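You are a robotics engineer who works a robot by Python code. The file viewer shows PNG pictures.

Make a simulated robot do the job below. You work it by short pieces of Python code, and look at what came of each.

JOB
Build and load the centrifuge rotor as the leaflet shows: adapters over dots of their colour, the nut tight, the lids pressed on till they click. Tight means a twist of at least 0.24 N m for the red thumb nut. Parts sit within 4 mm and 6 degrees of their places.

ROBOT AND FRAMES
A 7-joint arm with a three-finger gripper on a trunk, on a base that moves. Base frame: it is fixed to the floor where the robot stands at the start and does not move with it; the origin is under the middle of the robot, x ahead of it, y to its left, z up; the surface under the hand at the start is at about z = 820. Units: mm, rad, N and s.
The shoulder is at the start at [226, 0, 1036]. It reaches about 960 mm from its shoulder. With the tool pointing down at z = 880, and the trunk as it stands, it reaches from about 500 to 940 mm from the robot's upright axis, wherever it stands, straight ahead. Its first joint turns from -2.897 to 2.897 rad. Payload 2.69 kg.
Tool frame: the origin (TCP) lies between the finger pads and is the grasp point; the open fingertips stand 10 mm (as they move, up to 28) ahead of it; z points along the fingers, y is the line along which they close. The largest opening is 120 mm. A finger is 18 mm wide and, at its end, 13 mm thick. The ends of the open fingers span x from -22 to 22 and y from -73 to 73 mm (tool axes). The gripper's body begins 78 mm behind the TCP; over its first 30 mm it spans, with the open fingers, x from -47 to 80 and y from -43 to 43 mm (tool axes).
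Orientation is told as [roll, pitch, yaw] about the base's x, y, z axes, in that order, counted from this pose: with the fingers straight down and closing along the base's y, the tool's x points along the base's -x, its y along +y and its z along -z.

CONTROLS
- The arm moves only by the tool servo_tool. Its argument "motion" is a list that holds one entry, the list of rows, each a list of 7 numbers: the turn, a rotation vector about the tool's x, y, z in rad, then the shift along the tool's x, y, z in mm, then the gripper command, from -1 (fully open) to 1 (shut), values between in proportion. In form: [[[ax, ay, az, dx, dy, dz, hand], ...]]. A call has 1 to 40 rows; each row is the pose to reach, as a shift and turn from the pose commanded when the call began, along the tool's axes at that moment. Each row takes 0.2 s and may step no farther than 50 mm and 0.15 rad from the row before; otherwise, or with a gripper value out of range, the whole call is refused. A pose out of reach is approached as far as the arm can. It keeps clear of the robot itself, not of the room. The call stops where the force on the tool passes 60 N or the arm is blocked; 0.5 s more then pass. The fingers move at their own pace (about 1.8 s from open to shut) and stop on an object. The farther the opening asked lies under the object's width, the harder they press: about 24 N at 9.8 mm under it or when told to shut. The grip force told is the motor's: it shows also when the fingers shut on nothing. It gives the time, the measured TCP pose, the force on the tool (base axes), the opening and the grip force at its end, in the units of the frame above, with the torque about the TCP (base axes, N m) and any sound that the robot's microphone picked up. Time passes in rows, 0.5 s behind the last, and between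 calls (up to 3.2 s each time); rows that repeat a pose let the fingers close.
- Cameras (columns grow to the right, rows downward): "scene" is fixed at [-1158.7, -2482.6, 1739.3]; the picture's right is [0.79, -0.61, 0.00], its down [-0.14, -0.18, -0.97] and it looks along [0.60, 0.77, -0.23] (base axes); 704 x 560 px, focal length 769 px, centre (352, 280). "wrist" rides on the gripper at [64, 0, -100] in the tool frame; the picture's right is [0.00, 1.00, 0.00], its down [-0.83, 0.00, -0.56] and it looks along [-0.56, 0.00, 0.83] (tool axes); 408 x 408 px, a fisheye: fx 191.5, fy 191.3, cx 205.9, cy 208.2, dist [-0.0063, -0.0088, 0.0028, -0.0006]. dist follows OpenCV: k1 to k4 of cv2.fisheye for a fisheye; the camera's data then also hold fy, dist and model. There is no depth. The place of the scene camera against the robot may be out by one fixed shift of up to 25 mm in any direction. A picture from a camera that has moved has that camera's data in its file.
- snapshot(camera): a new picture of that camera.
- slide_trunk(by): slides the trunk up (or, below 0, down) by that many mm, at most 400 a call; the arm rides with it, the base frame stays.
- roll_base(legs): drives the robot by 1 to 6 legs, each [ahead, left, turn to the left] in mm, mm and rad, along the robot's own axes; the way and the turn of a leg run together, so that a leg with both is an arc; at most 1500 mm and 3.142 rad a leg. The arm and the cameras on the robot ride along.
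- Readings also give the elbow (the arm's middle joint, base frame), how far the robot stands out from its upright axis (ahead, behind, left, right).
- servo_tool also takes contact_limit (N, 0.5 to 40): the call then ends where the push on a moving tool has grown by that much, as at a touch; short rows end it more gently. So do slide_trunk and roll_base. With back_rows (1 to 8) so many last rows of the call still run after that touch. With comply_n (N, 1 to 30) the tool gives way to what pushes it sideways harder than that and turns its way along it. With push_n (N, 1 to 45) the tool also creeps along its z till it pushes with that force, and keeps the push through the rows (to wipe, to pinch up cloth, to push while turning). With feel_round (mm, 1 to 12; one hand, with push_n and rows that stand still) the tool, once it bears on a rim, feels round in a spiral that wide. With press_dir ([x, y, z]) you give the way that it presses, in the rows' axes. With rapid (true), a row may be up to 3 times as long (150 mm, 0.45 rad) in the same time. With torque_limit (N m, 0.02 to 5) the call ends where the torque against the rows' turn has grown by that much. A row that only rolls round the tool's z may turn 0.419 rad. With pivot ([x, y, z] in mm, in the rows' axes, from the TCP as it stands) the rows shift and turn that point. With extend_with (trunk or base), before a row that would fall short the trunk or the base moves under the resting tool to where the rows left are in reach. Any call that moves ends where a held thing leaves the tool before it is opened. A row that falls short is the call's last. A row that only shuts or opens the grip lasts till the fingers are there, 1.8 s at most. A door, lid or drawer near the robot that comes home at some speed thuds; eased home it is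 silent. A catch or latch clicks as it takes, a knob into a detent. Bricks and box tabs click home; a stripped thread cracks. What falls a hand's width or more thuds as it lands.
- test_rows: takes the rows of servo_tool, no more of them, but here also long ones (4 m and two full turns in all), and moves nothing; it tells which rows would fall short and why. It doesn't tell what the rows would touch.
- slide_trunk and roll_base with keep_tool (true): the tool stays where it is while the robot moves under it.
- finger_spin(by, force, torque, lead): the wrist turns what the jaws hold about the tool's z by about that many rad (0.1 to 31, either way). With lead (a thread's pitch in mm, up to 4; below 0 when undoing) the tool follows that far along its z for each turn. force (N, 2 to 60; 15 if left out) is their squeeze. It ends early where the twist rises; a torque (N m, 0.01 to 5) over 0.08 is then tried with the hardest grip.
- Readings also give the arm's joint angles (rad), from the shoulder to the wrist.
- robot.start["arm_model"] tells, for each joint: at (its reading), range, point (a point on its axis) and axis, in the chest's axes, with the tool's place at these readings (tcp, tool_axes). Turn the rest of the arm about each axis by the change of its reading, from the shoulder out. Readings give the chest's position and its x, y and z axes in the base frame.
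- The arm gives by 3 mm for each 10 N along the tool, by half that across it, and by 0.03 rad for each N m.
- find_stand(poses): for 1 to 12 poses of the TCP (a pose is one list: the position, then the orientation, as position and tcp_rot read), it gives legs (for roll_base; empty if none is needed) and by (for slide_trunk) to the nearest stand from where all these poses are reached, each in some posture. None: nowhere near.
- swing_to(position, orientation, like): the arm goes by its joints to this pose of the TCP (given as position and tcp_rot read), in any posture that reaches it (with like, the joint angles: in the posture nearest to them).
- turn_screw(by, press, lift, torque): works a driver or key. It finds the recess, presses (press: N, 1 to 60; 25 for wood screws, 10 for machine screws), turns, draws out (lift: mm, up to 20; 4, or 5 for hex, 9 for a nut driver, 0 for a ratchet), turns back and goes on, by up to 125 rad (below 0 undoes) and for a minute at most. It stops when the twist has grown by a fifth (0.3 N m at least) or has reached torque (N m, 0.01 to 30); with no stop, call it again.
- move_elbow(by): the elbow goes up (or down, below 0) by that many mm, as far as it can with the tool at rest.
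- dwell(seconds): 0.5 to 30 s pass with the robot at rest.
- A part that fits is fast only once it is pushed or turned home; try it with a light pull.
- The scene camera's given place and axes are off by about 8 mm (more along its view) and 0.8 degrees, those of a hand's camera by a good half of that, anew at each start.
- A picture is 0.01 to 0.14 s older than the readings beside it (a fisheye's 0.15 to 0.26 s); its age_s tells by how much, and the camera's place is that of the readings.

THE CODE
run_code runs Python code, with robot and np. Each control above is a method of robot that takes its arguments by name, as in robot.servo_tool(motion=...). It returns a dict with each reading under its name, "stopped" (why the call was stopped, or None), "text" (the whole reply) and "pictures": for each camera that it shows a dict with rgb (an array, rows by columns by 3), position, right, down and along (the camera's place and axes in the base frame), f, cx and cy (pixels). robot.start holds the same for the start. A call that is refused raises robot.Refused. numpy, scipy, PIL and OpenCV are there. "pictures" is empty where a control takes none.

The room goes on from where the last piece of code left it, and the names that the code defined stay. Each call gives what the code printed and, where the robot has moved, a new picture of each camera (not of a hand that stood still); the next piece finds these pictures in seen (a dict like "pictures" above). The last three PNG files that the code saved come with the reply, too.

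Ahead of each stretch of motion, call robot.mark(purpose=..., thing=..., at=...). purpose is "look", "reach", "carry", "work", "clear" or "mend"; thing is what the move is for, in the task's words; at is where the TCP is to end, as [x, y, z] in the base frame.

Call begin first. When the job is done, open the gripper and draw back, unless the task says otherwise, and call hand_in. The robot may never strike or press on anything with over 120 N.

Request:
begin()

```text
The code runs in /workdir/runs/start0.
t: 0.0
position: [485.5, -179.9, 1099.5]
tcp_rot: [0.001, -0.002, -0.001]
force: [0.0, 0.4, -0.2]
torque: [-0.01, 0.0, -0.03]
width: 120.0
grip_force: 0.1
joint angles: [1.698, 1.862, -0.853, 2.049, -0.925, 2.011, -2.531]
elbow: [208.4, -341.3, 1166.0]
trunk travel left (down, up): [-613.0, 0.0]
robot x, y, heading: [1.2, 0.1, 0.004]
stands out: [536.0, 306.0, 306.0, 414.0]
chest position: [125.5, -0.0, 1036.3]
chest axes: [[1.0, 0.0, 0.0], [0.0, 1.0, 0.0], [0.0, 0.0, 1.0]]
at 0 s; pictures: scene, wrist
```

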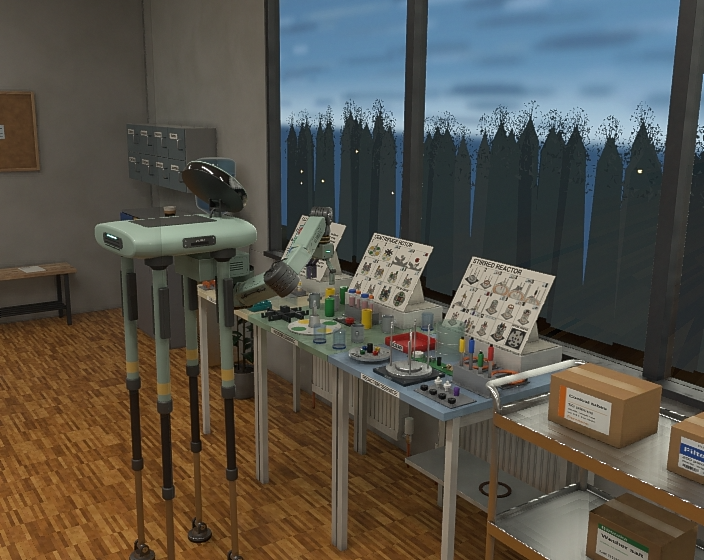

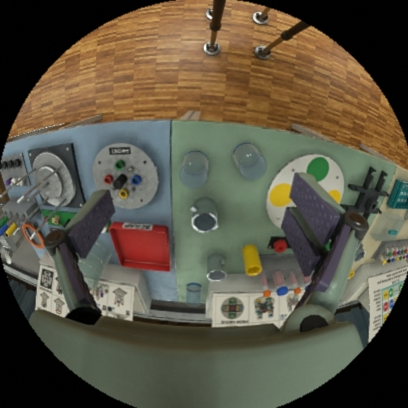

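```python
import numpy as np, cv2, json
from PIL import Image
st=robot.start
for k,v in st.items():
    if k!='pictures': print(k, v)
for c,p in st['pictures'].items():
    print(c,{k:(v if k!='rgb' else v.shape) for k,v in p.items()})
im=Image.fromarray(st['pictures']['scene']['rgb'])
im.crop((230,200,470,400)).resize((1440,1200),Image.LANCZOS).save('a.png')
im=Image.fromarray(st['pictures']['wrist']['rgb'])
im.crop((150,110,408,350)).resize((1290,1200),Image.LANCZOS).save('b.png')
```

```text
stopped None
text t: 0.0
position: [485.5, -179.9, 1099.5]
tcp_rot: [0.001, -0.002, -0.001]
force: [0.0, 0.4, -0.2]
torque: [-0.01, 0.0, -0.03]
width: 120.0
grip_force: 0.1
joint angles: [1.698, 1.862, -0.853, 2.049, -0.925, 2.011, -2.531]
elbow: [208.4, -341.3, 1166.0]
trunk travel left (down, up): [-613.0, 0.0]
robot x, y, heading: [1.2, 0.1, 0.004]
stands out: [536.0, 306.0, 306.0, 414.0]
chest position: [125.5, -0.0, 1036.3]
chest axes: [[1.0, 0.0, 0.0], [0.0, 1.0, 0.0], [0.0, 0.0, 1.0]]
t 0.0
position [485.5, -179.9, 1099.5]
tcp_rot [0.001, -0.002, -0.001]
force [0.0, 0.4, -0.2]
torque [-0.01, 0.0, -0.03]
width 120.0
grip_force 0.1
joint angles [1.698, 1.862, -0.853, 2.049, -0.925, 2.011, -2.531]
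elbow [208.4, -341.3, 1166.0]
trunk travel left (down, up) [-613.0, 0.0]
robot x, y, heading [1.2, 0.1, 0.004]
stands out [536.0, 306.0, 306.0, 414.0]
chest position [125.5, -0.0, 1036.3]
chest axes [[1.0, 0.0, 0.0], [0.0, 1.0, 0.0], [0.0, 0.0, 1.0]]
arm_model {'at': [1.69838, 1.86314, -0.85416, 2.04832, -0.9245, 2.00992, -2.53108], 'range': [[-2.86234, 2.86234], [-1.15192, 2.16421], [-2.56563, 2.56563], [0.03491, 2.56563], [-2.86234, 2.86234], [-2.00713, 2.00713], [-3.00197, 3.00197]], 'point': [[100.0, 0.0, 100.0], [100.0, 0.0, 0.0], [86.8, -102.6, 31.1], [83.4, -338.7, 125.9], [177.5, -307.3, 194.2], [359.1, -180.5, 298.6], [359.1, -180.4, 228.6]], 'axis': [[0.0, 0.0, -1.0], [-0.9919, 0.1272, 0.0], [-0.1218, -0.9498, 0.2881], [-0.6239, 0.299, 0.7221], [0.7416, 0.518, 0.4262], [-0.5726, 0.8198, -0.0001], [0.001, 0.0006, -1.0]], 'slides': [False, False, False, False, False, False, False], 'tcp': [359.3, -180.3, 63.2], 'tool_axes': [[-1.0, 0.0008, -0.001], [0.0008, 1.0, 0.0006], [0.001, 0.0006, -1.0]]}
scene {'position': array([-1158.7, -2482.6,  1739.3]), 'right': array([ 0.7898, -0.6134,  0.    ]), 'down': array([-0.1433, -0.1846, -0.9723]), 'along': array([ 0.5964,  0.7679, -0.2337]), 'f': 769.3, 'cx': 352.0, 'cy': 280.0, 'age_s': 0.057, 'rgb': (560, 704, 3)}
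wrist {'position': array([ 419.8, -180.7, 1199. ]), 'right': array([-2.2e-03,  1.0e+00, -7.0e-04]), 'down': array([0.8301, 0.0022, 0.5576]), 'along': array([ 5.577e-01,  6.000e-04, -8.301e-01]), 'f': 191.5, 'cx': 205.9, 'cy': 208.2, 'fy': 191.3, 'dist': array([-0.0063, -0.0088,  0.0028, -0.0006]), 'model': 'fisheye', 'age_s': 0.188, 'rgb': (408, 408, 3)}
at 0 s; pictures: a.png, b.png
```

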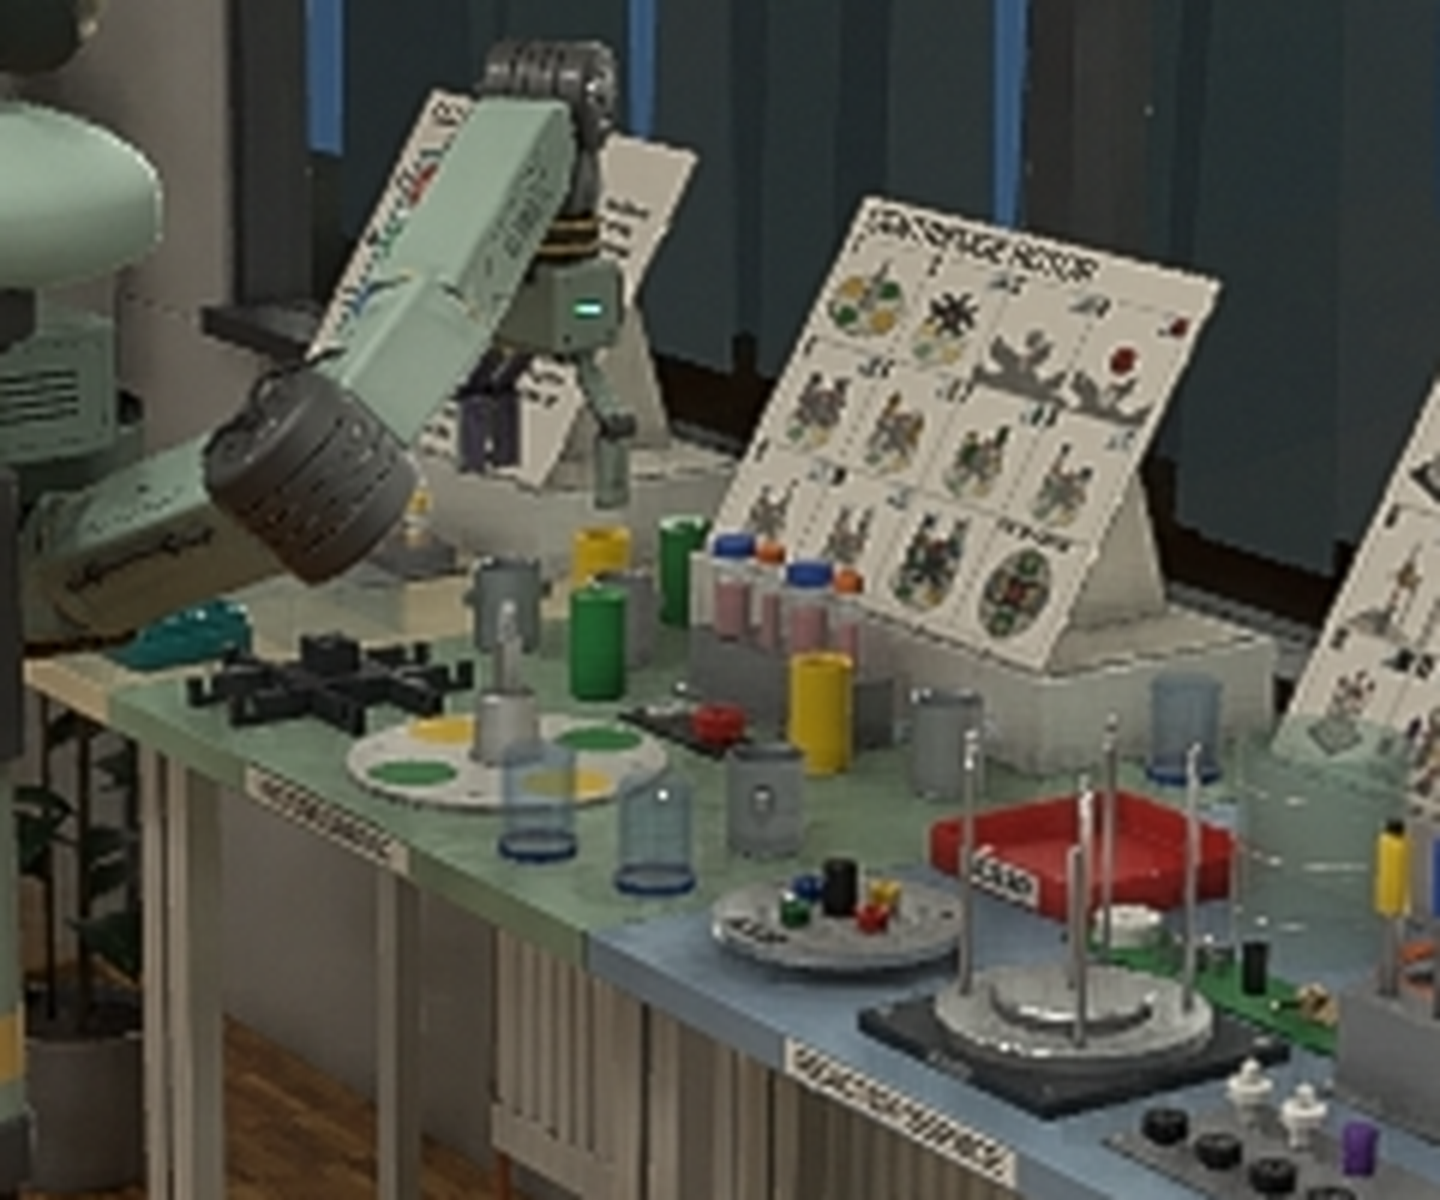

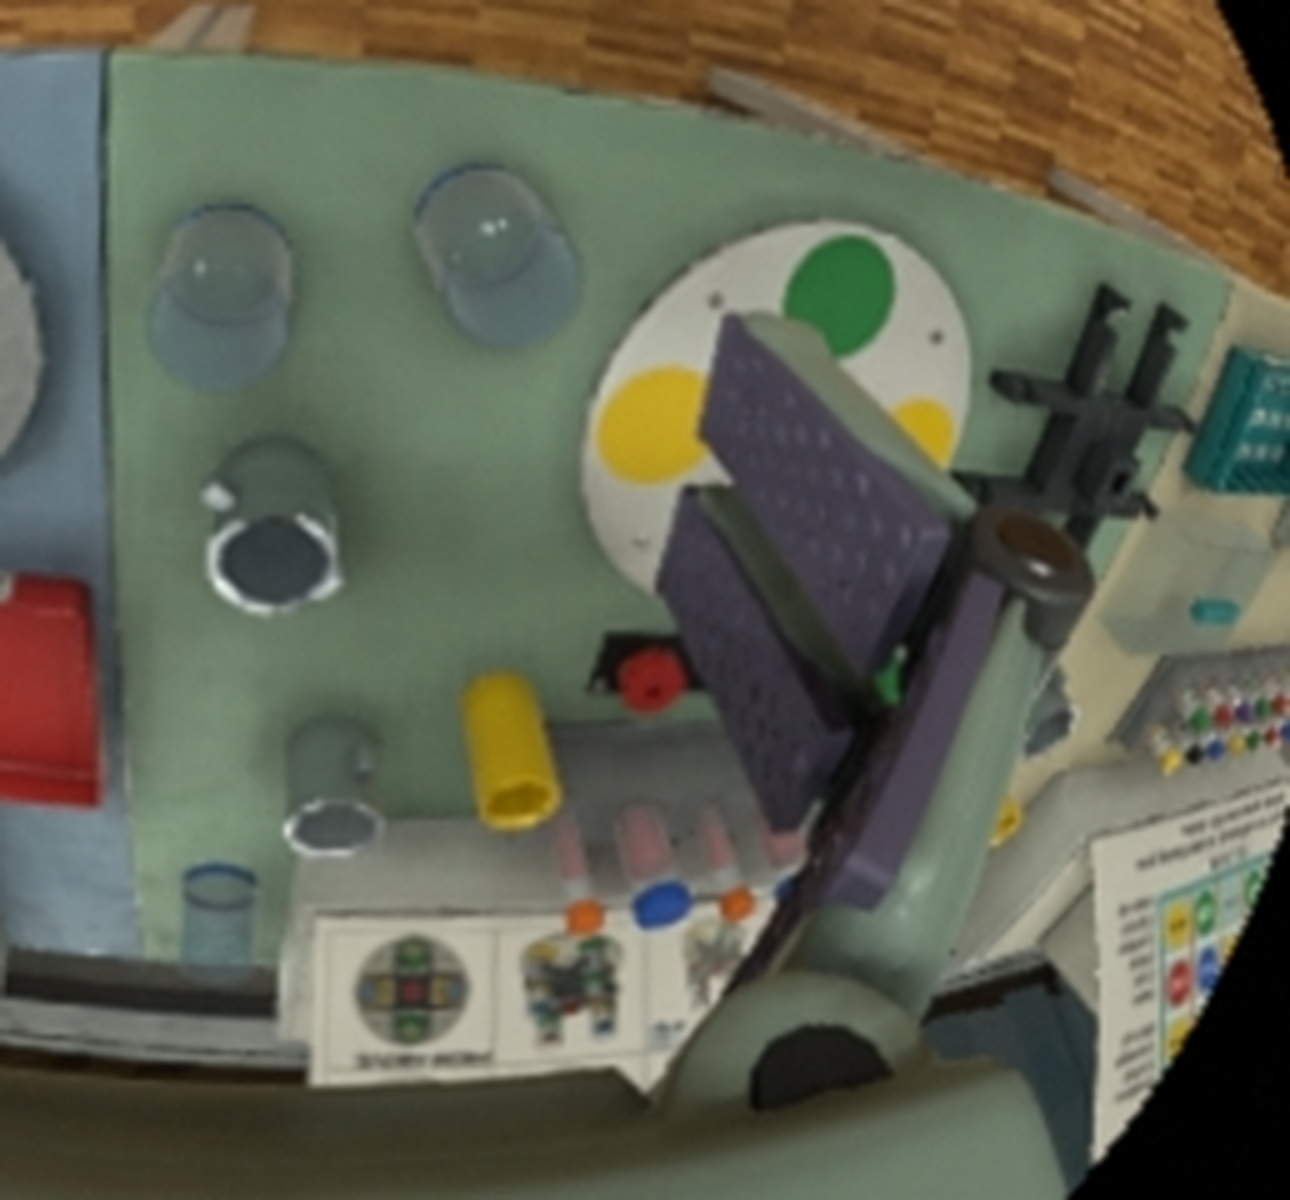

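```python
from scipy.spatial.transform import Rotation as Rot
from scipy.optimize import least_squares
def proj(cam,P):
    P=np.asarray(P,float); d=P-cam['position']
    x=d@cam['right']; y=d@cam['down']; z=d@cam['along']
    if cam.get('model')=='fisheye':
        r=np.hypot(x,y); th=np.arctan2(r,z); k=cam['dist']
        td=th*(1+k[0]*th**2+k[1]*th**4+k[2]*th**6+k[3]*th**8)
        s=td/np.maximum(r,1e-9)
        return np.stack([cam['cx']+cam['f']*x*s, cam['cy']+cam['fy']*y*s],-1)
    return np.stack([cam['cx']+cam['f']*x/z, cam['cy']+cam['f']*y/z],-1)
def ray(cam,uv):
    uv=np.asarray(uv,float)
    if cam.get('model')=='fisheye':
        a=(uv[...,0]-cam['cx'])/cam['f']; b=(uv[...,1]-cam['cy'])/cam['fy']
        td=np.hypot(a,b); th=td.copy(); k=cam['dist']
        for _ in range(20):
            th=td/(1+k[0]*th**2+k[1]*th**4+k[2]*th**6+k[3]*th**8)
        s=np.sin(th)/np.maximum(td,1e-9)
        x,y,z=a*s,b*s,np.cos(th)
    else:
        x=(uv[...,0]-cam['cx'])/cam['f']; y=(uv[...,1]-cam['cy'])/cam['f']; z=np.ones_like(x)
    d=x[...,None]*cam['right']+y[...,None]*cam['down']+z[...,None]*cam['along']
    return d/np.linalg.norm(d,axis=-1,keepdims=True)
def onz(cam,uv,z):
    d=ray(cam,uv); t=(z-cam['position'][2])/d[...,2]
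    return cam['position']+d*t[...,None]
def tri(obs):
    A=np.zeros((3,3)); b=np.zeros(3)
    for cam,uv in obs:
        d=ray(cam,uv); M=np.eye(3)-np.outer(d,d); A+=M; b+=M@cam['position']
    P=np.linalg.solve(A,b)
    return P,[np.round(proj(c,P)-uv,1) for c,uv in obs]
def snap(cam,n=6):
    ps=[robot.snapshot(camera=cam)['pictures'][cam] for _ in range(n)]
    p=dict(ps[-1]); p['rgb']=np.mean([q['rgb'].astype(np.float32) for q in ps],0)
    return p
def u8(a): return np.clip(a,0,255).astype(np.uint8)
def plane(cam,O,U,V,w,h,s):
    # picture of the plane O+u*U+v*V, s px per mm
    u,v=np.meshgrid(np.arange(int(w*s))/s,np.arange(int(h*s))/s)
    P=np.asarray(O,float)+u[...,None]*np.asarray(U,float)+v[...,None]*np.asarray(V,float)
    q=proj(cam,P).astype(np.float32)
    return u8(cv2.remap(cam['rgb'].astype(np.float32),q[...,0],q[...,1],cv2.INTER_CUBIC))
def top(cam,z,x0,x1,y0,y1,s=2,grid=50,fn=None):
    im=plane(cam,[x1,y1,z],[0,-1,0],[-1,0,0],y1-y0,x1-x0,s).copy()
    if grid:
        for x in np.arange(np.ceil(x0/grid)*grid,x1,grid):
            r=int((x1-x)*s); 
            cv2.putText(im,str(int(x)),(2,r+4),cv2.FONT_HERSHEY_SIMPLEX,0.45,(255,255,0),1)
            for y in np.arange(np.ceil(y0/grid)*grid,y1,grid):
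                cv2.drawMarker(im,(int((y1-y)*s),r),(255,0,255),cv2.MARKER_CROSS,7,1)
        for y in np.arange(np.ceil(y0/grid)*grid,y1,grid):
            cv2.putText(im,str(int(y)),(int((y1-y)*s)-14,12),cv2.FONT_HERSHEY_SIMPLEX,0.45,(255,255,0),1)
    if fn: Image.fromarray(im).save(fn)
    return im
def crop(cam,u0,v0,u1,v1,s,fn=None,tick=10):
    im=u8(cam['rgb'])[v0:v1,u0:u1]
    im=cv2.resize(im,None,fx=s,fy=s,interpolation=cv2.INTER_CUBIC)
    if tick:
        for u in range((u0//tick+1)*tick,u1,tick):
            x=int((u-u0+.5)*s); cv2.line(im,(x,0),(x,6),(255,255,0),1); cv2.putText(im,str(u),(x-12,18),cv2.FONT_HERSHEY_SIMPLEX,0.4,(255,255,0),1)
        for v in range((v0//tick+1)*tick,v1,tick):
            y=int((v-v0+.5)*s); cv2.line(im,(0,y),(6,y),(255,255,0),1); cv2.putText(im,str(v),(8,y+4),cv2.FONT_HERSHEY_SIMPLEX,0.4,(255,255,0),1)
    if fn: Image.fromarray(im).save(fn)
    return im
r=robot.snapshot(camera='scene'); print(r.keys(), r['text'])
S0=snap('scene',12); W0=snap('wrist',12)
crop(S0,335,225,445,320,12,'a.png',tick=0)
top(W0,820,330,1000,-330,420,1.8,50,'b.png')
crop(S0,245,270,385,360,10,'c.png')
```

```text
dict_keys(['stopped', 'text', 'taken', 'pictures']) taken
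at 0 s; pictures: a.png, b.png, c.png
```

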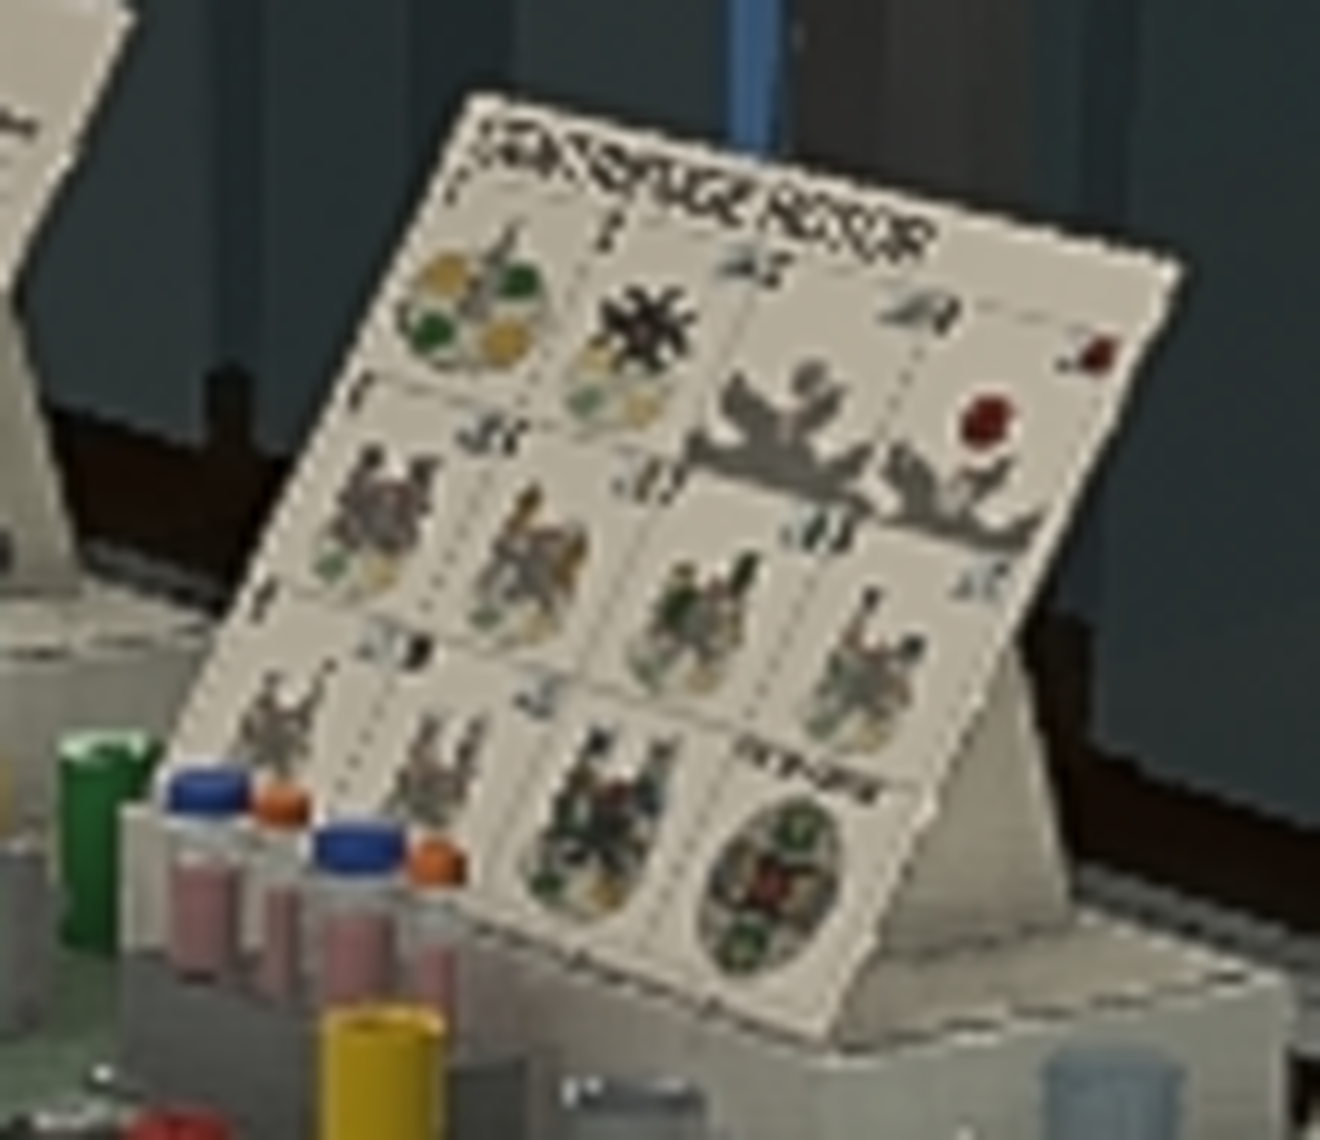

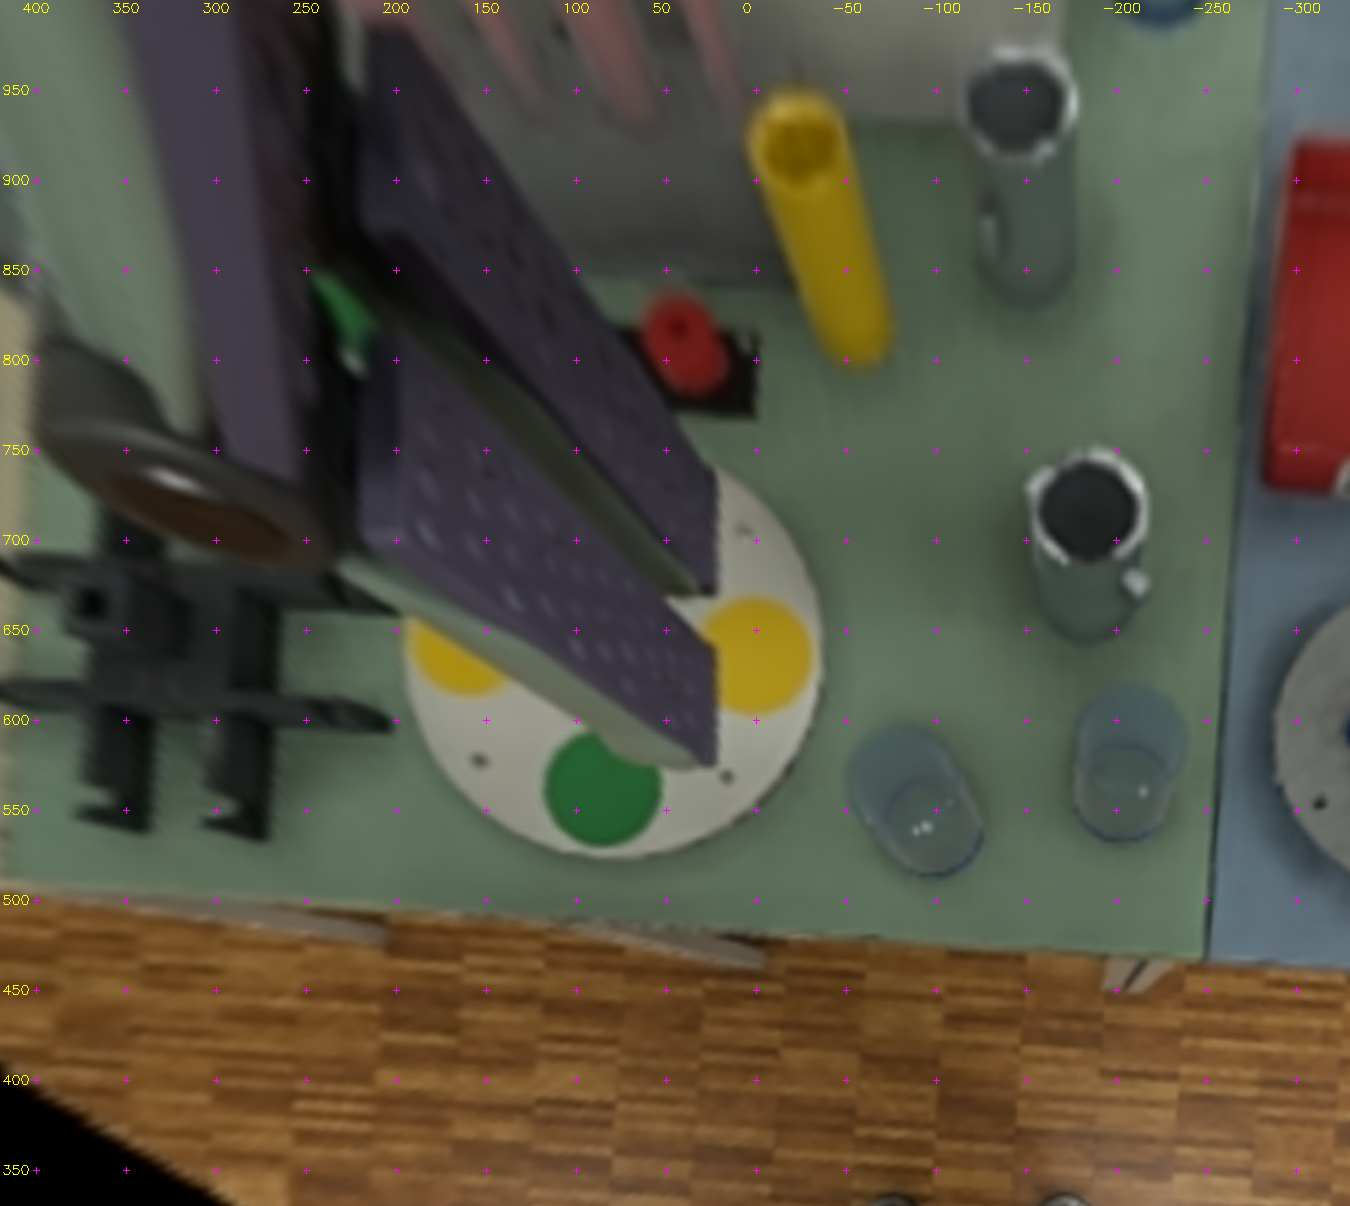

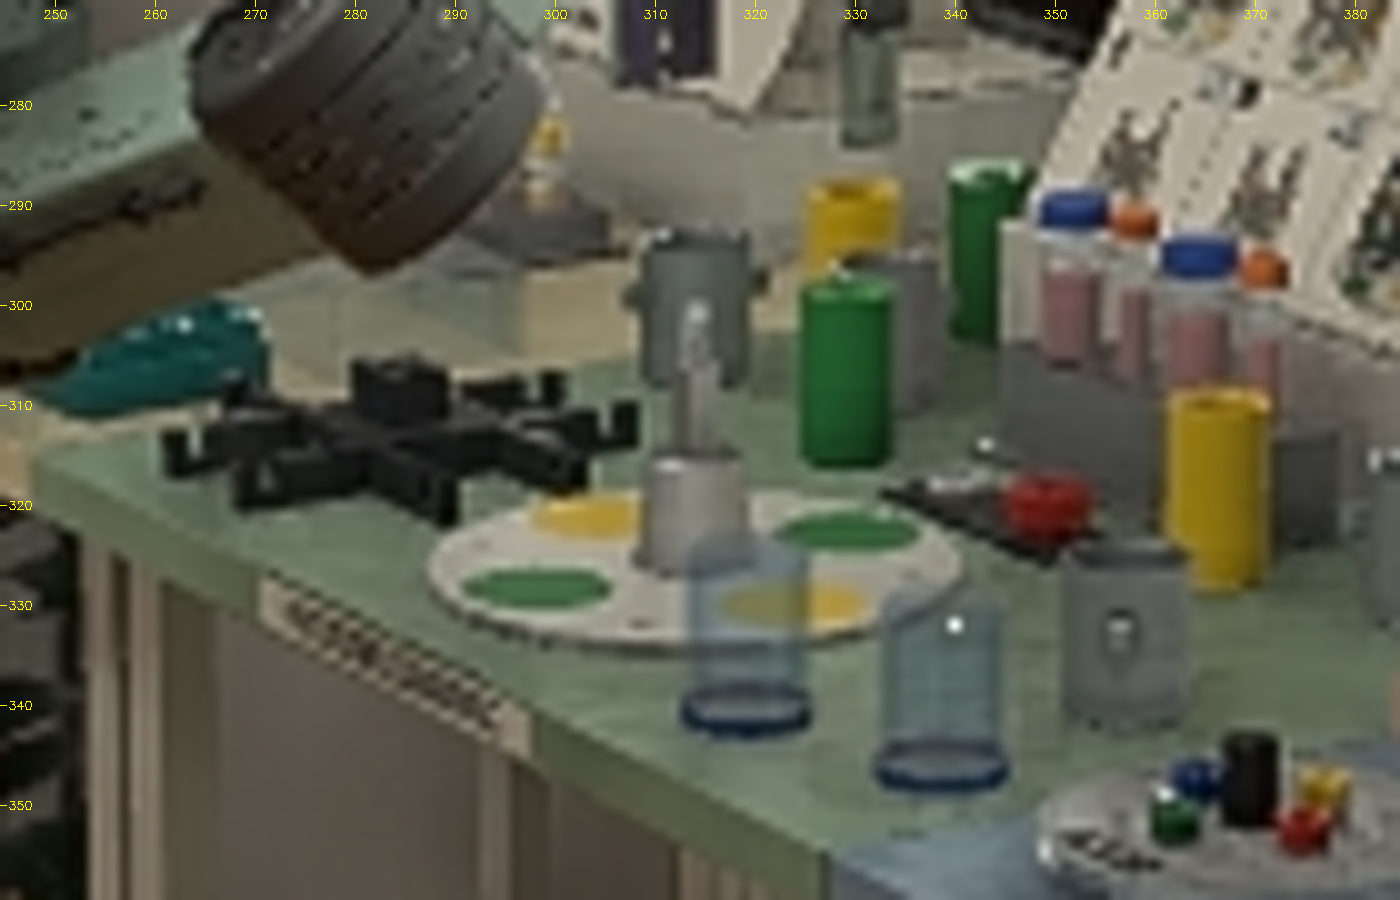

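```python
print('BR',tri([(S0,(403.5,311.2)),(W0,(212.2,291.9))]))
print('nut',tri([(S0,(349,319)),(W0,(279.8,246.5))]))
print('yel top',tri([(S0,(366.2,309.5)),(W0,(253.3,269.8))]))
print('bucket top',tri([(S0,(357,324.7)),(W0,(204.2,221.8))]))
print('cap or',tri([(S0,(370.8,296)),(W0,(266.5,293))]))
print('cap bl',tri([(S0,(364.3,295)),(W0,(282,290.5))]))
print('green dot',tri([(S0,(298.2,328.3)),(W0,(317.2,168.8))]))
print('yellow dot',tri([(S0,(323.7,330)),(W0,(281.7,194.5))]))
print('lid1',tri([(S0,(319.2,341)),(W0,(246.7,154.5))]))
print('lid2',tri([(S0,(338.6,346.5)),(W0,(195.5,162.5))]))
for n,uv in dict(b3=(314,308),g1=(329,315),b4=(333,309.5),g2=(343.5,302.5),yoke=(284.5,315),y1=(366.2,327.3)).items():
    print(n,onz(S0,uv,820).round())
print(robot.find_stand(poses=[[560,-200,880,0,0,0],[1000,-220,880,0,0,0],[620,320,880,0,0,0],[950,330,900,0,0,0],[550,80,1000,0,0,0]])['text'])
```

```text
BR (array([ 932.05159103, -157.933522  ,  870.74760282]), [array([ 2.1, -3.7]), array([ 0.8, -5.5])])
nut (array([807.7301218 ,  50.03965192, 803.88157703]), [array([ 2.9, -2.1]), array([ 1.8, -4.7])])
yel top (array([824.54466162, -45.80447047, 869.54015792]), [array([ 2.7, -3.1]), array([ 1.4, -6.1])])
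bucket top (array([ 669.54672231, -179.18492106,  857.91930071]), [array([ 2.8, -2.1]), array([ 2.2, -5.8])])
cap or (array([879.79637372,  -5.50160096, 914.13382061]), [array([ 2.2, -3.7]), array([ 0.7, -6.3])])
cap bl (array([887.75088895,  47.95882186, 906.32642534]), [array([ 2.4, -3.7]), array([ 0.8, -6.2])])
green dot (array([572.98307694, 112.43956152, 781.28383203]), [array([0.7, 0.1]), array([ 0.8, -0.8])])
yellow dot (array([646.5477633 ,  22.01436257, 784.3354316 ]), [array([ 1.9, -0.5]), array([ 1.7, -2.6])])
lid1 (array([545.67931494, -84.23509346, 782.50079701]), [array([ 1.6, -0.3]), array([ 1.6, -2.2])])
lid2 (array([ 560.86869569, -199.10602087,  789.22624814]), [array([ 2.5, -0.9]), array([ 2.2, -4. ])])
b3 [728. 221. 820.]
g1 [714.  90. 820.]
b4 [780. 150. 820.]
g2 [888. 215. 820.]
yoke [563. 208. 820.]
y1 [ 728. -148.  820.]
legs: [[225.0, 75.0, 0.0]]
by: -100.0
at 0 s; pictures: scene, wrist
```

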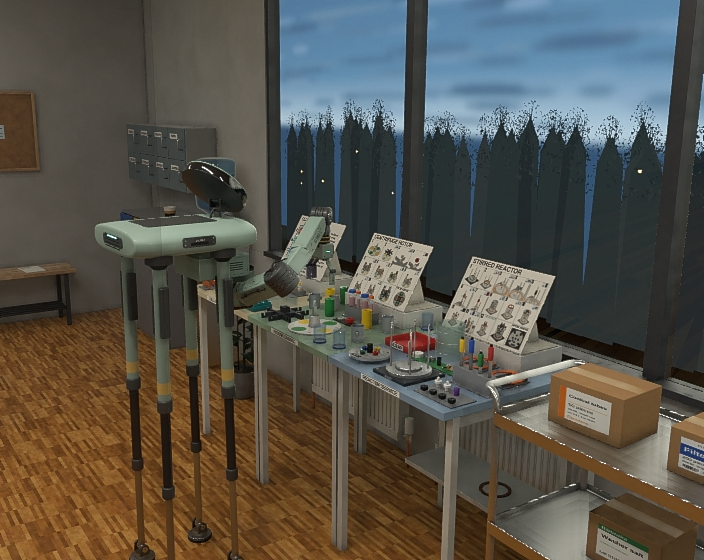

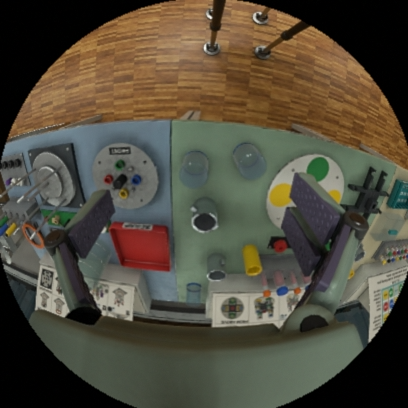

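```python
def adj(cam,p):
    c=dict(cam); R=Rot.from_rotvec(p[:3]).as_matrix()
    for k in ('right','down','along'): c[k]=R@cam[k]
    c['position']=cam['position']+p[3:6]; return c
pairs=[((298.2,328.3),(317.2,168.8),824),((323.7,330),(281.7,194.5),824),((319.2,341),(246.7,154.5),823),((338.6,346.5),(195.5,162.5),823),
((403.5,311.2),(212.2,291.9),None),((349,319),(279.8,246.5),None),((366.2,309.5),(253.3,269.8),None),((357,324.7),(204.2,221.8),None),((370.8,296),(266.5,293),None),((364.3,295),(282,290.5),None),((327,355),(171.3,120.3),820),((247.5,316),(396,166),820)]
def res(p):
    c=adj(S0,p); r=[]
    for s,w,z in pairs:
        if z: r+=list(proj(c,onz(W0,w,z))-s)
        else:
            P,e=tri([(c,s),(W0,w)]); r+=list(proj(c,P)-s)+list(proj(W0,P)-w)
    r+=list(p[:3]/0.014)+list(p[3:]/15)
    return np.array(r)
f=least_squares(res,np.zeros(6),x_scale=[.01]*3+[10]*3); print(f.x, np.round(res(f.x),1))
SC=adj(S0,f.x)
for s,w,z in pairs: print(tri([(SC,s),(W0,w)])[0].round())
for n,uv in dict(b3=(314,307.5),g1=(329,314.5),b4=(333,309.5),g2=(343.5,302.5),yoke=(284.5,315),y1=(366.2,327.3),hub=(313.5,325.5)).items():
    print(n,onz(SC,uv,820).round())
BR=tri([(SC,(403.5,311.2)),(W0,(212.2,291.9))])[0]
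BL=onz(SC,(347.5,290.5),BR[2]); print(BR,BL)
u=(BL-BR)/np.linalg.norm(BL-BR)
for nm,uv,B in (('TR',(433.3,247),BR),('TL',(374.2,232.6),BL)):
    d=ray(SC,uv); t=((B-SC['position'])@u)/(d@u); print(nm,SC['position']+t*d)
top(SC,820,430,1100,-330,470,1.6,50,'a.png')
```

```text
[ 8.22572317e-03 -5.85775144e-03 -2.72967836e-03 -8.59051848e-01
 -3.23761120e+00  4.44370796e+00] [-0.1  1.3 -0.1  0.9 -0.4 -0.2  0.1 -0.2 -0.   0.1 -0.   0.1  0.2 -0.1
  0.1 -0.3  0.1 -0.1  0.1 -0.3  0.   0.  -0.   0.   0.1 -0.1  0.  -0.1
  0.1 -0.1  0.  -0.3  0.  -0.4 -0.3 -0.7  0.6 -0.4 -0.2 -0.1 -0.2  0.3]
[557.  76. 831.]
[630.  -3. 829.]
[540. -97. 822.]
[ 558. -202.  822.]
[ 930. -161.  893.]
[787.  27. 842.]
[814. -57. 898.]
[ 663. -184.  887.]
[873. -14. 939.]
[877.  35. 933.]
[ 468. -248.  818.]
[514. 419. 817.]
b3 [826. 343. 820.]
g1 [809. 202. 820.]
b4 [874. 260. 820.]
g2 [989. 332. 820.]
yoke [647. 318. 820.]
y1 [813. -58. 820.]
hub [653. 102. 820.]
[ 930.13871757 -160.85742305  892.66934428] [969.54720646 274.82586939 892.66934428]
TR [1081.46173429 -174.54491469 1151.43618782]
TL [1117.96588477  261.40108139 1152.45939586]
at 0 s; pictures: a.png
```

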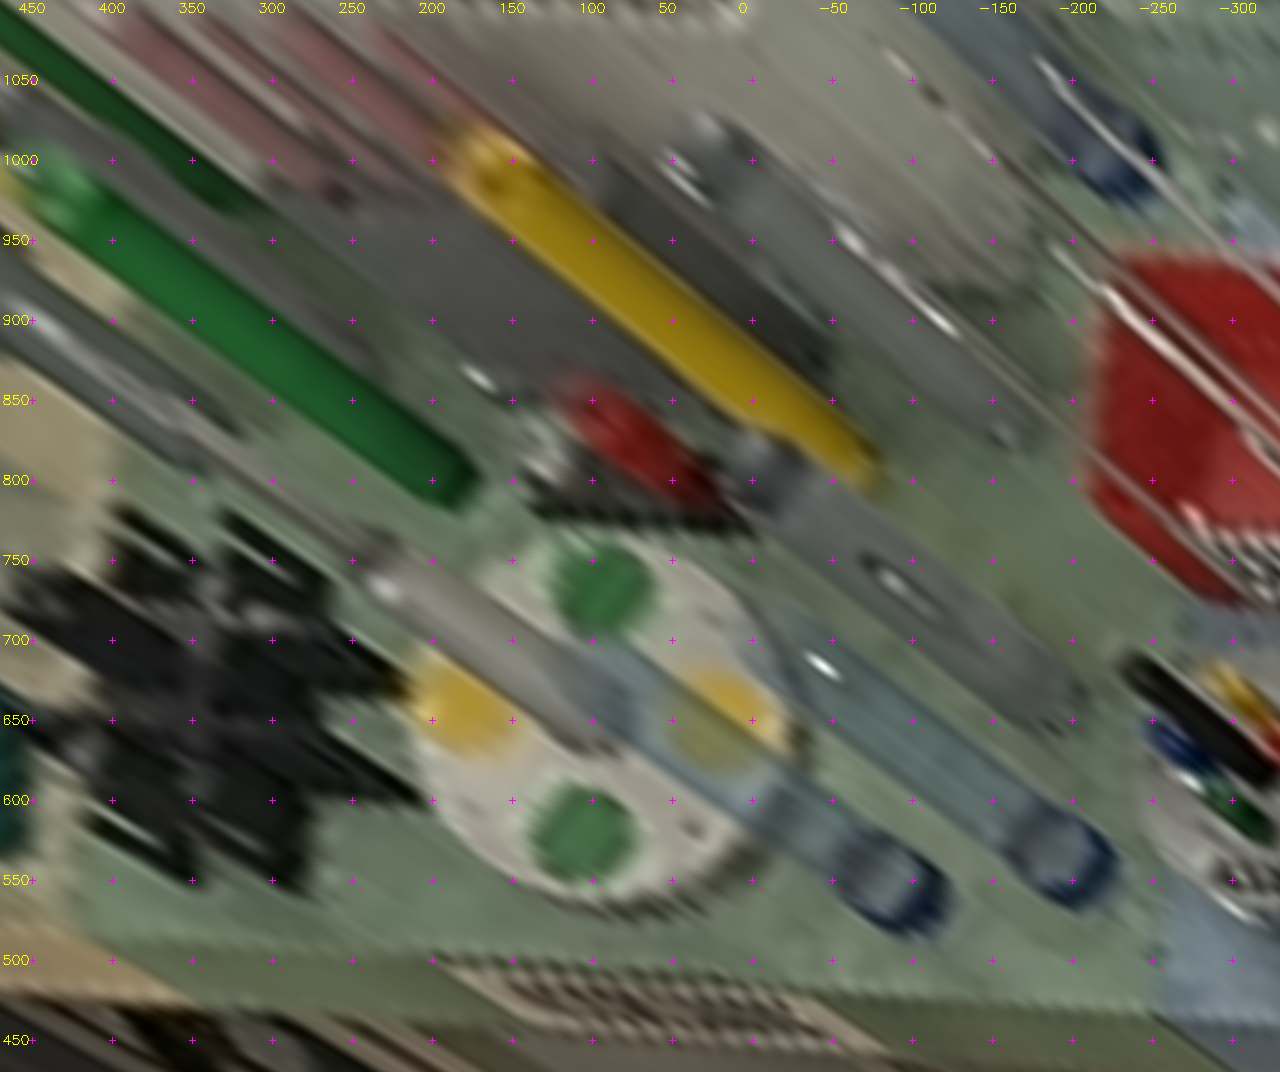

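```python
R0=np.diag([-1.,1,-1])
def Rm(rpy): return Rot.from_euler('xyz',rpy).as_matrix()@R0
def rpy_of(R): return Rot.from_matrix(R@R0).as_euler('xyz')
def Ry(yaw_deg,pitch_deg=0,roll_deg=0): return Rm(np.radians([roll_deg,pitch_deg,yaw_deg]))
class G: pass
G.p=np.array(st['position'],float); G.R=Rm(st['tcp_rot']); G.h=-1.0; G.last=st
def hand(w): return float(np.clip(1-w/60.,-1,1))
def show(r):
    print('t',r.get('t'),'pos',r['position'],'rpy',np.degrees(r['tcp_rot']).round(1),'F',r['force'],'T',r['torque'],'w',r['width'],'gf',r['grip_force'],'stop',r['stopped'])
    print('   q',r['joint angles'],'elbow',r['elbow'])
    known=('t:','position','tcp_rot','force:','torque:','width','grip_force','joint angles','elbow','trunk travel','robot x','stands out','chest')
    for l in r['text'].split('\n'):
        if not l.startswith(known): print('   >',l)
def sync(r):
    G.p=np.array(r['position'],float); G.R=Rm(r['tcp_rot'])
def rows_of(poses):
    return [list(map(float,np.r_[Rot.from_matrix(G.R.T@R).as_rotvec(),G.R.T@(p-G.p),h])) for p,R,h in poses]
def path(wps,v=200.,w=0.62,acc=450.,blend=30.,vend=None):
    # wps: (p,R or None,width or None); a rounded path with smooth speed; gives poses 0.2 s apart
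    P=[G.p.copy()];Q=[Rot.from_matrix(G.R)];H=[G.h]
    for p,R,wd in wps:
        P.append(np.array(p,float));Q.append(Q[-1] if R is None else Rot.from_matrix(R));H.append(H[-1] if wd is None else hand(wd))
    X=[];QQ=[];HH=[]
    for i in range(len(P)-1):
        dq=(Q[i].inv()*Q[i+1]).as_rotvec()
        L=max(np.linalg.norm(P[i+1]-P[i]),np.linalg.norm(dq)*v/w,0.5); n=max(int(np.ceil(L/0.5)),1)
        for s in np.arange(n)/n:
            X.append(P[i]+s*(P[i+1]-P[i]));QQ.append((Q[i]*Rot.from_rotvec(dq*s)).as_quat());HH.append(H[i]+s*(H[i+1]-H[i]))
    X.append(P[-1]);QQ.append(Q[-1].as_quat());HH.append(H[-1])
    X=np.array(X);QQ=np.array(QQ);HH=np.array(HH)
    for i in range(1,len(QQ)):
        if QQ[i]@QQ[i-1]<0: QQ[i]*=-1
    N=len(X); k=int(blend/0.5); Xs=X.copy(); Qs=QQ.copy()
    for i in range(N):
        m=min(k,i,N-1-i); Xs[i]=X[i-m:i+m+1].mean(0); Qs[i]=QQ[i-m:i+m+1].mean(0)
    s=np.arange(N)*0.5; L=s[-1]
    vv=np.minimum(v,np.minimum(np.sqrt(2*acc*(s+0.25)),np.sqrt(2*acc*0.6*(L-s+0.25))))
    t=np.r_[0,np.cumsum(0.5/((vv[1:]+vv[:-1])/2))]; n=max(int(np.ceil(t[-1]/0.2)),1)
    out=[]
    for tt in np.arange(1,n+1)/n*t[-1]:
        f=np.interp(tt,t,np.arange(N)); i=min(int(f),N-2); a=f-i
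        out.append((Xs[i]*(1-a)+Xs[i+1]*a,Rot.from_quat(Qs[i]*(1-a)+Qs[i+1]*a).as_matrix(),float(np.clip(HH[i]*(1-a)+HH[i+1]*a,-1,1))))
    return out
def run(poses,quiet=False,**kw):
    r=None
    for i in range(0,len(poses),40):
        ch=poses[i:i+40]
        r=robot.servo_tool(motion=[rows_of(ch)],**kw); G.last=r
        G.p,G.R,G.h=ch[-1][0].copy(),ch[-1][1].copy(),ch[-1][2]
        if r['stopped'] or any(k in kw for k in ('push_n','comply_n')):
            sync(r); break
    if not quiet:
        show(r); print('   err',(np.array(r['position'])-G.p).round(1),np.degrees(Rot.from_matrix(Rm(r['tcp_rot'])@G.R.T).as_rotvec()).round(2))
    return r
def go(wps,v=200.,w=0.62,blend=30.,**kw): return run(path(wps,v=v,w=w,blend=blend),**kw)
def test(wps):
    ps=[(np.array(p,float),R,-1.) for p,R in wps]
    print(robot.test_rows(motion=[rows_of(ps)])['text'])
V={'0':dict(W0,tp=np.array(st['position']),tR=Rm(st['tcp_rot']))}
def view(name,n=8):
    c=snap('wrist',n); c['tp']=np.array(G.last['position'],float); c['tR']=Rm(G.last['tcp_rot']); c['cp']=G.p.copy(); c['cR']=G.R.copy(); c['w']=G.last['width']; V[name]=c; return c
CAMOFF=np.array([64.,0,-100])
RB=Ry(-4,-56); pB=np.array([800,62,1130.])-RB@CAMOFF
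RA=Ry(-2,-18); pA=np.array([625,-95,1110.])
RA=Ry(-2,-24); pA=np.array([700,-50,1118.])
print(pB); test([(pA,RA),(pB,RB)])
print(onz(W0,np.array([[211,48],[262,52],[211,14],[260,18.]]),20).round())
robot.mark(purpose='look',thing='leaflet',at=list(pB))
r=go([(pA,RA,None)]); c=view('A')
crop(c,0,0,408,408,3,'a.png',tick=20)
```

```text
[ 918.40297508   53.72045743 1127.1391143 ]
every row is in reach
[[ 115. -153.   20.]
 [ 113.  145.   20.]
 [-133. -153.   20.]
 [-137.  135.   20.]]
t 2.3 pos [699.7, -51.3, 1116.6] rpy [  0.1 -23.8  -1.9] F [0.8, 0.5, 0.3] T [0.0, -0.01, 0.04] w 120.0 gf 0.1 stop None
   q [1.201, 1.984, -1.035, 1.876, -1.312, 1.637, -2.283] elbow [371.2, -290.7, 1197.1]
   > joints allow a turn about the tool's z of: [1.047, -0.698]
   err [-0.3 -1.3 -1.4] [0.11 0.16 0.16]
at 2 s; pictures: scene, wrist, a.png
```

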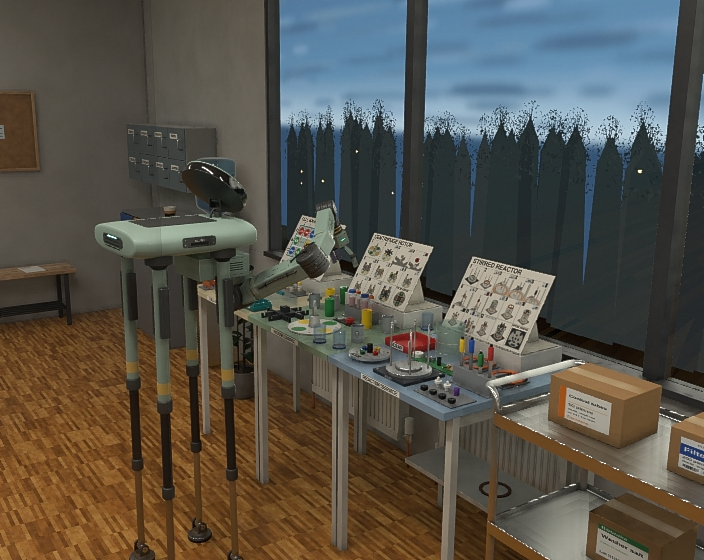

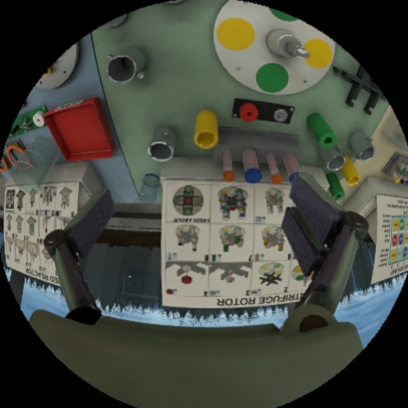

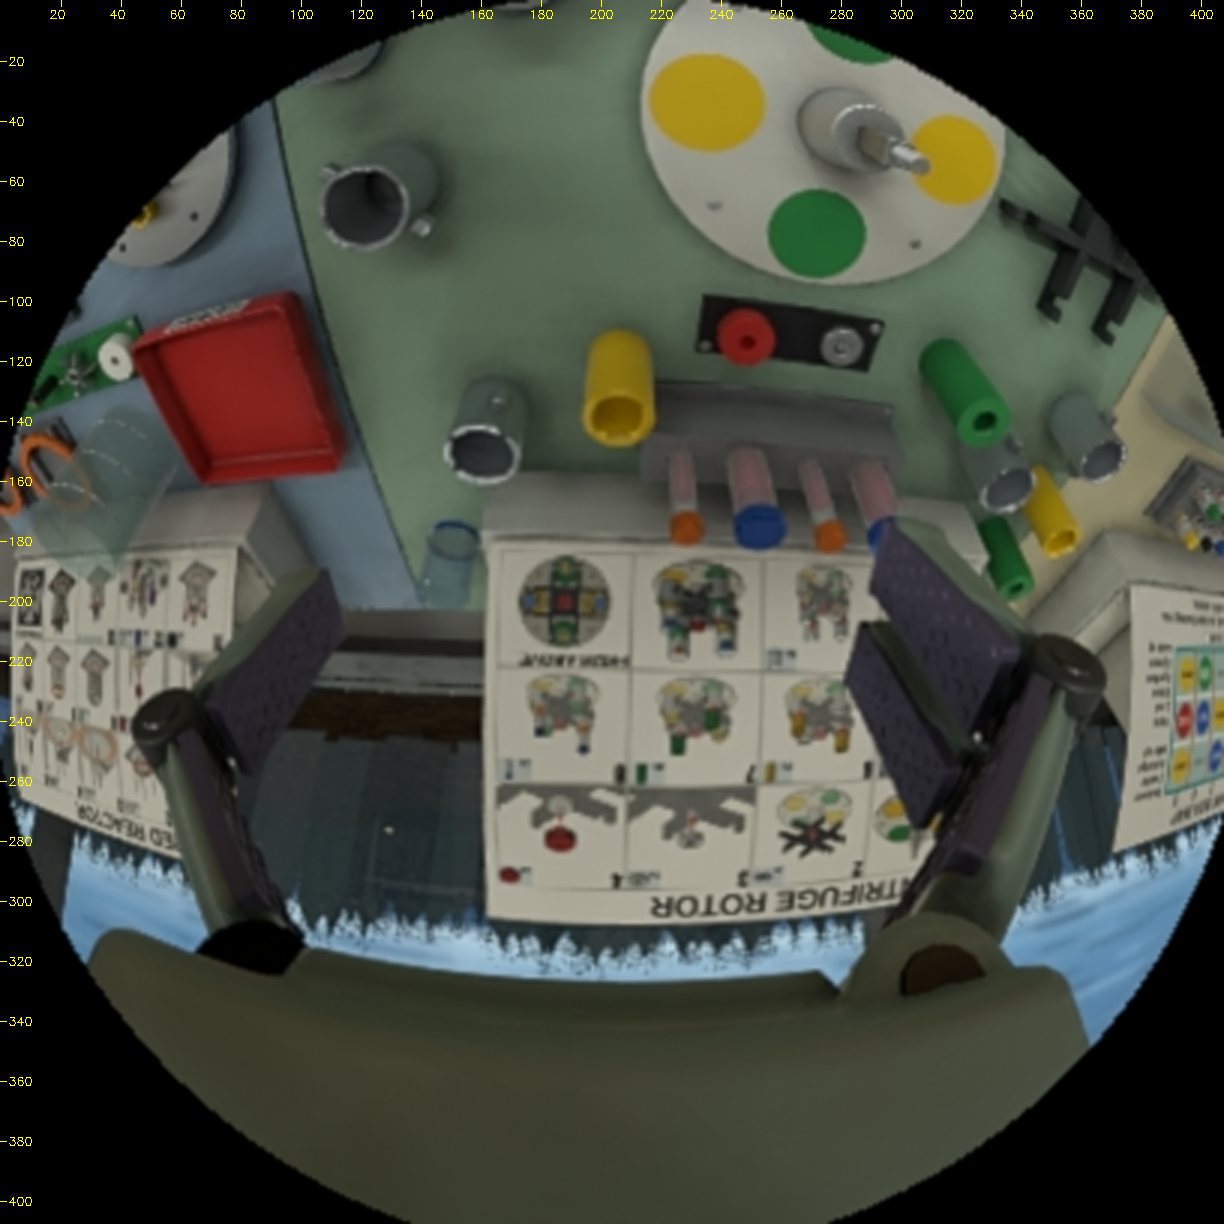

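```python
r=go([(pB,RB,None)]); c=view('B',12)
BL=np.array([965,275,893.]);BR=np.array([930,-161,893.]);TL=np.array([1116,261,1152.])
U=(BR-BL)/np.linalg.norm(BR-BL); Vv=(BL-TL)/np.linalg.norm(BL-TL)
Image.fromarray(plane(c,TL-20*U-15*Vv,U,Vv,480,335,3.2)).save('a.png')
Image.fromarray(plane(V['A'],TL-20*U-15*Vv,U,Vv,480,335,3.2)).save('b.png')
```

```text
t 4.6 pos [918.6, 55.6, 1124.2] rpy [ -0.1 -55.5  -3.8] F [0.8, -1.0, -0.3] T [0.01, 0.0, 0.02] w 120.0 gf 0.0 stop None
   q [0.73, 1.906, -1.309, 1.611, -2.046, 1.288, -2.086] elbow [497.0, -201.2, 1162.6]
   > joints allow a turn about the tool's z of: [5.585, -0.873]
   err [ 0.2  1.9 -2.9] [0.   0.48 0.17]
at 5 s; pictures: scene, wrist, a.png, b.png
```

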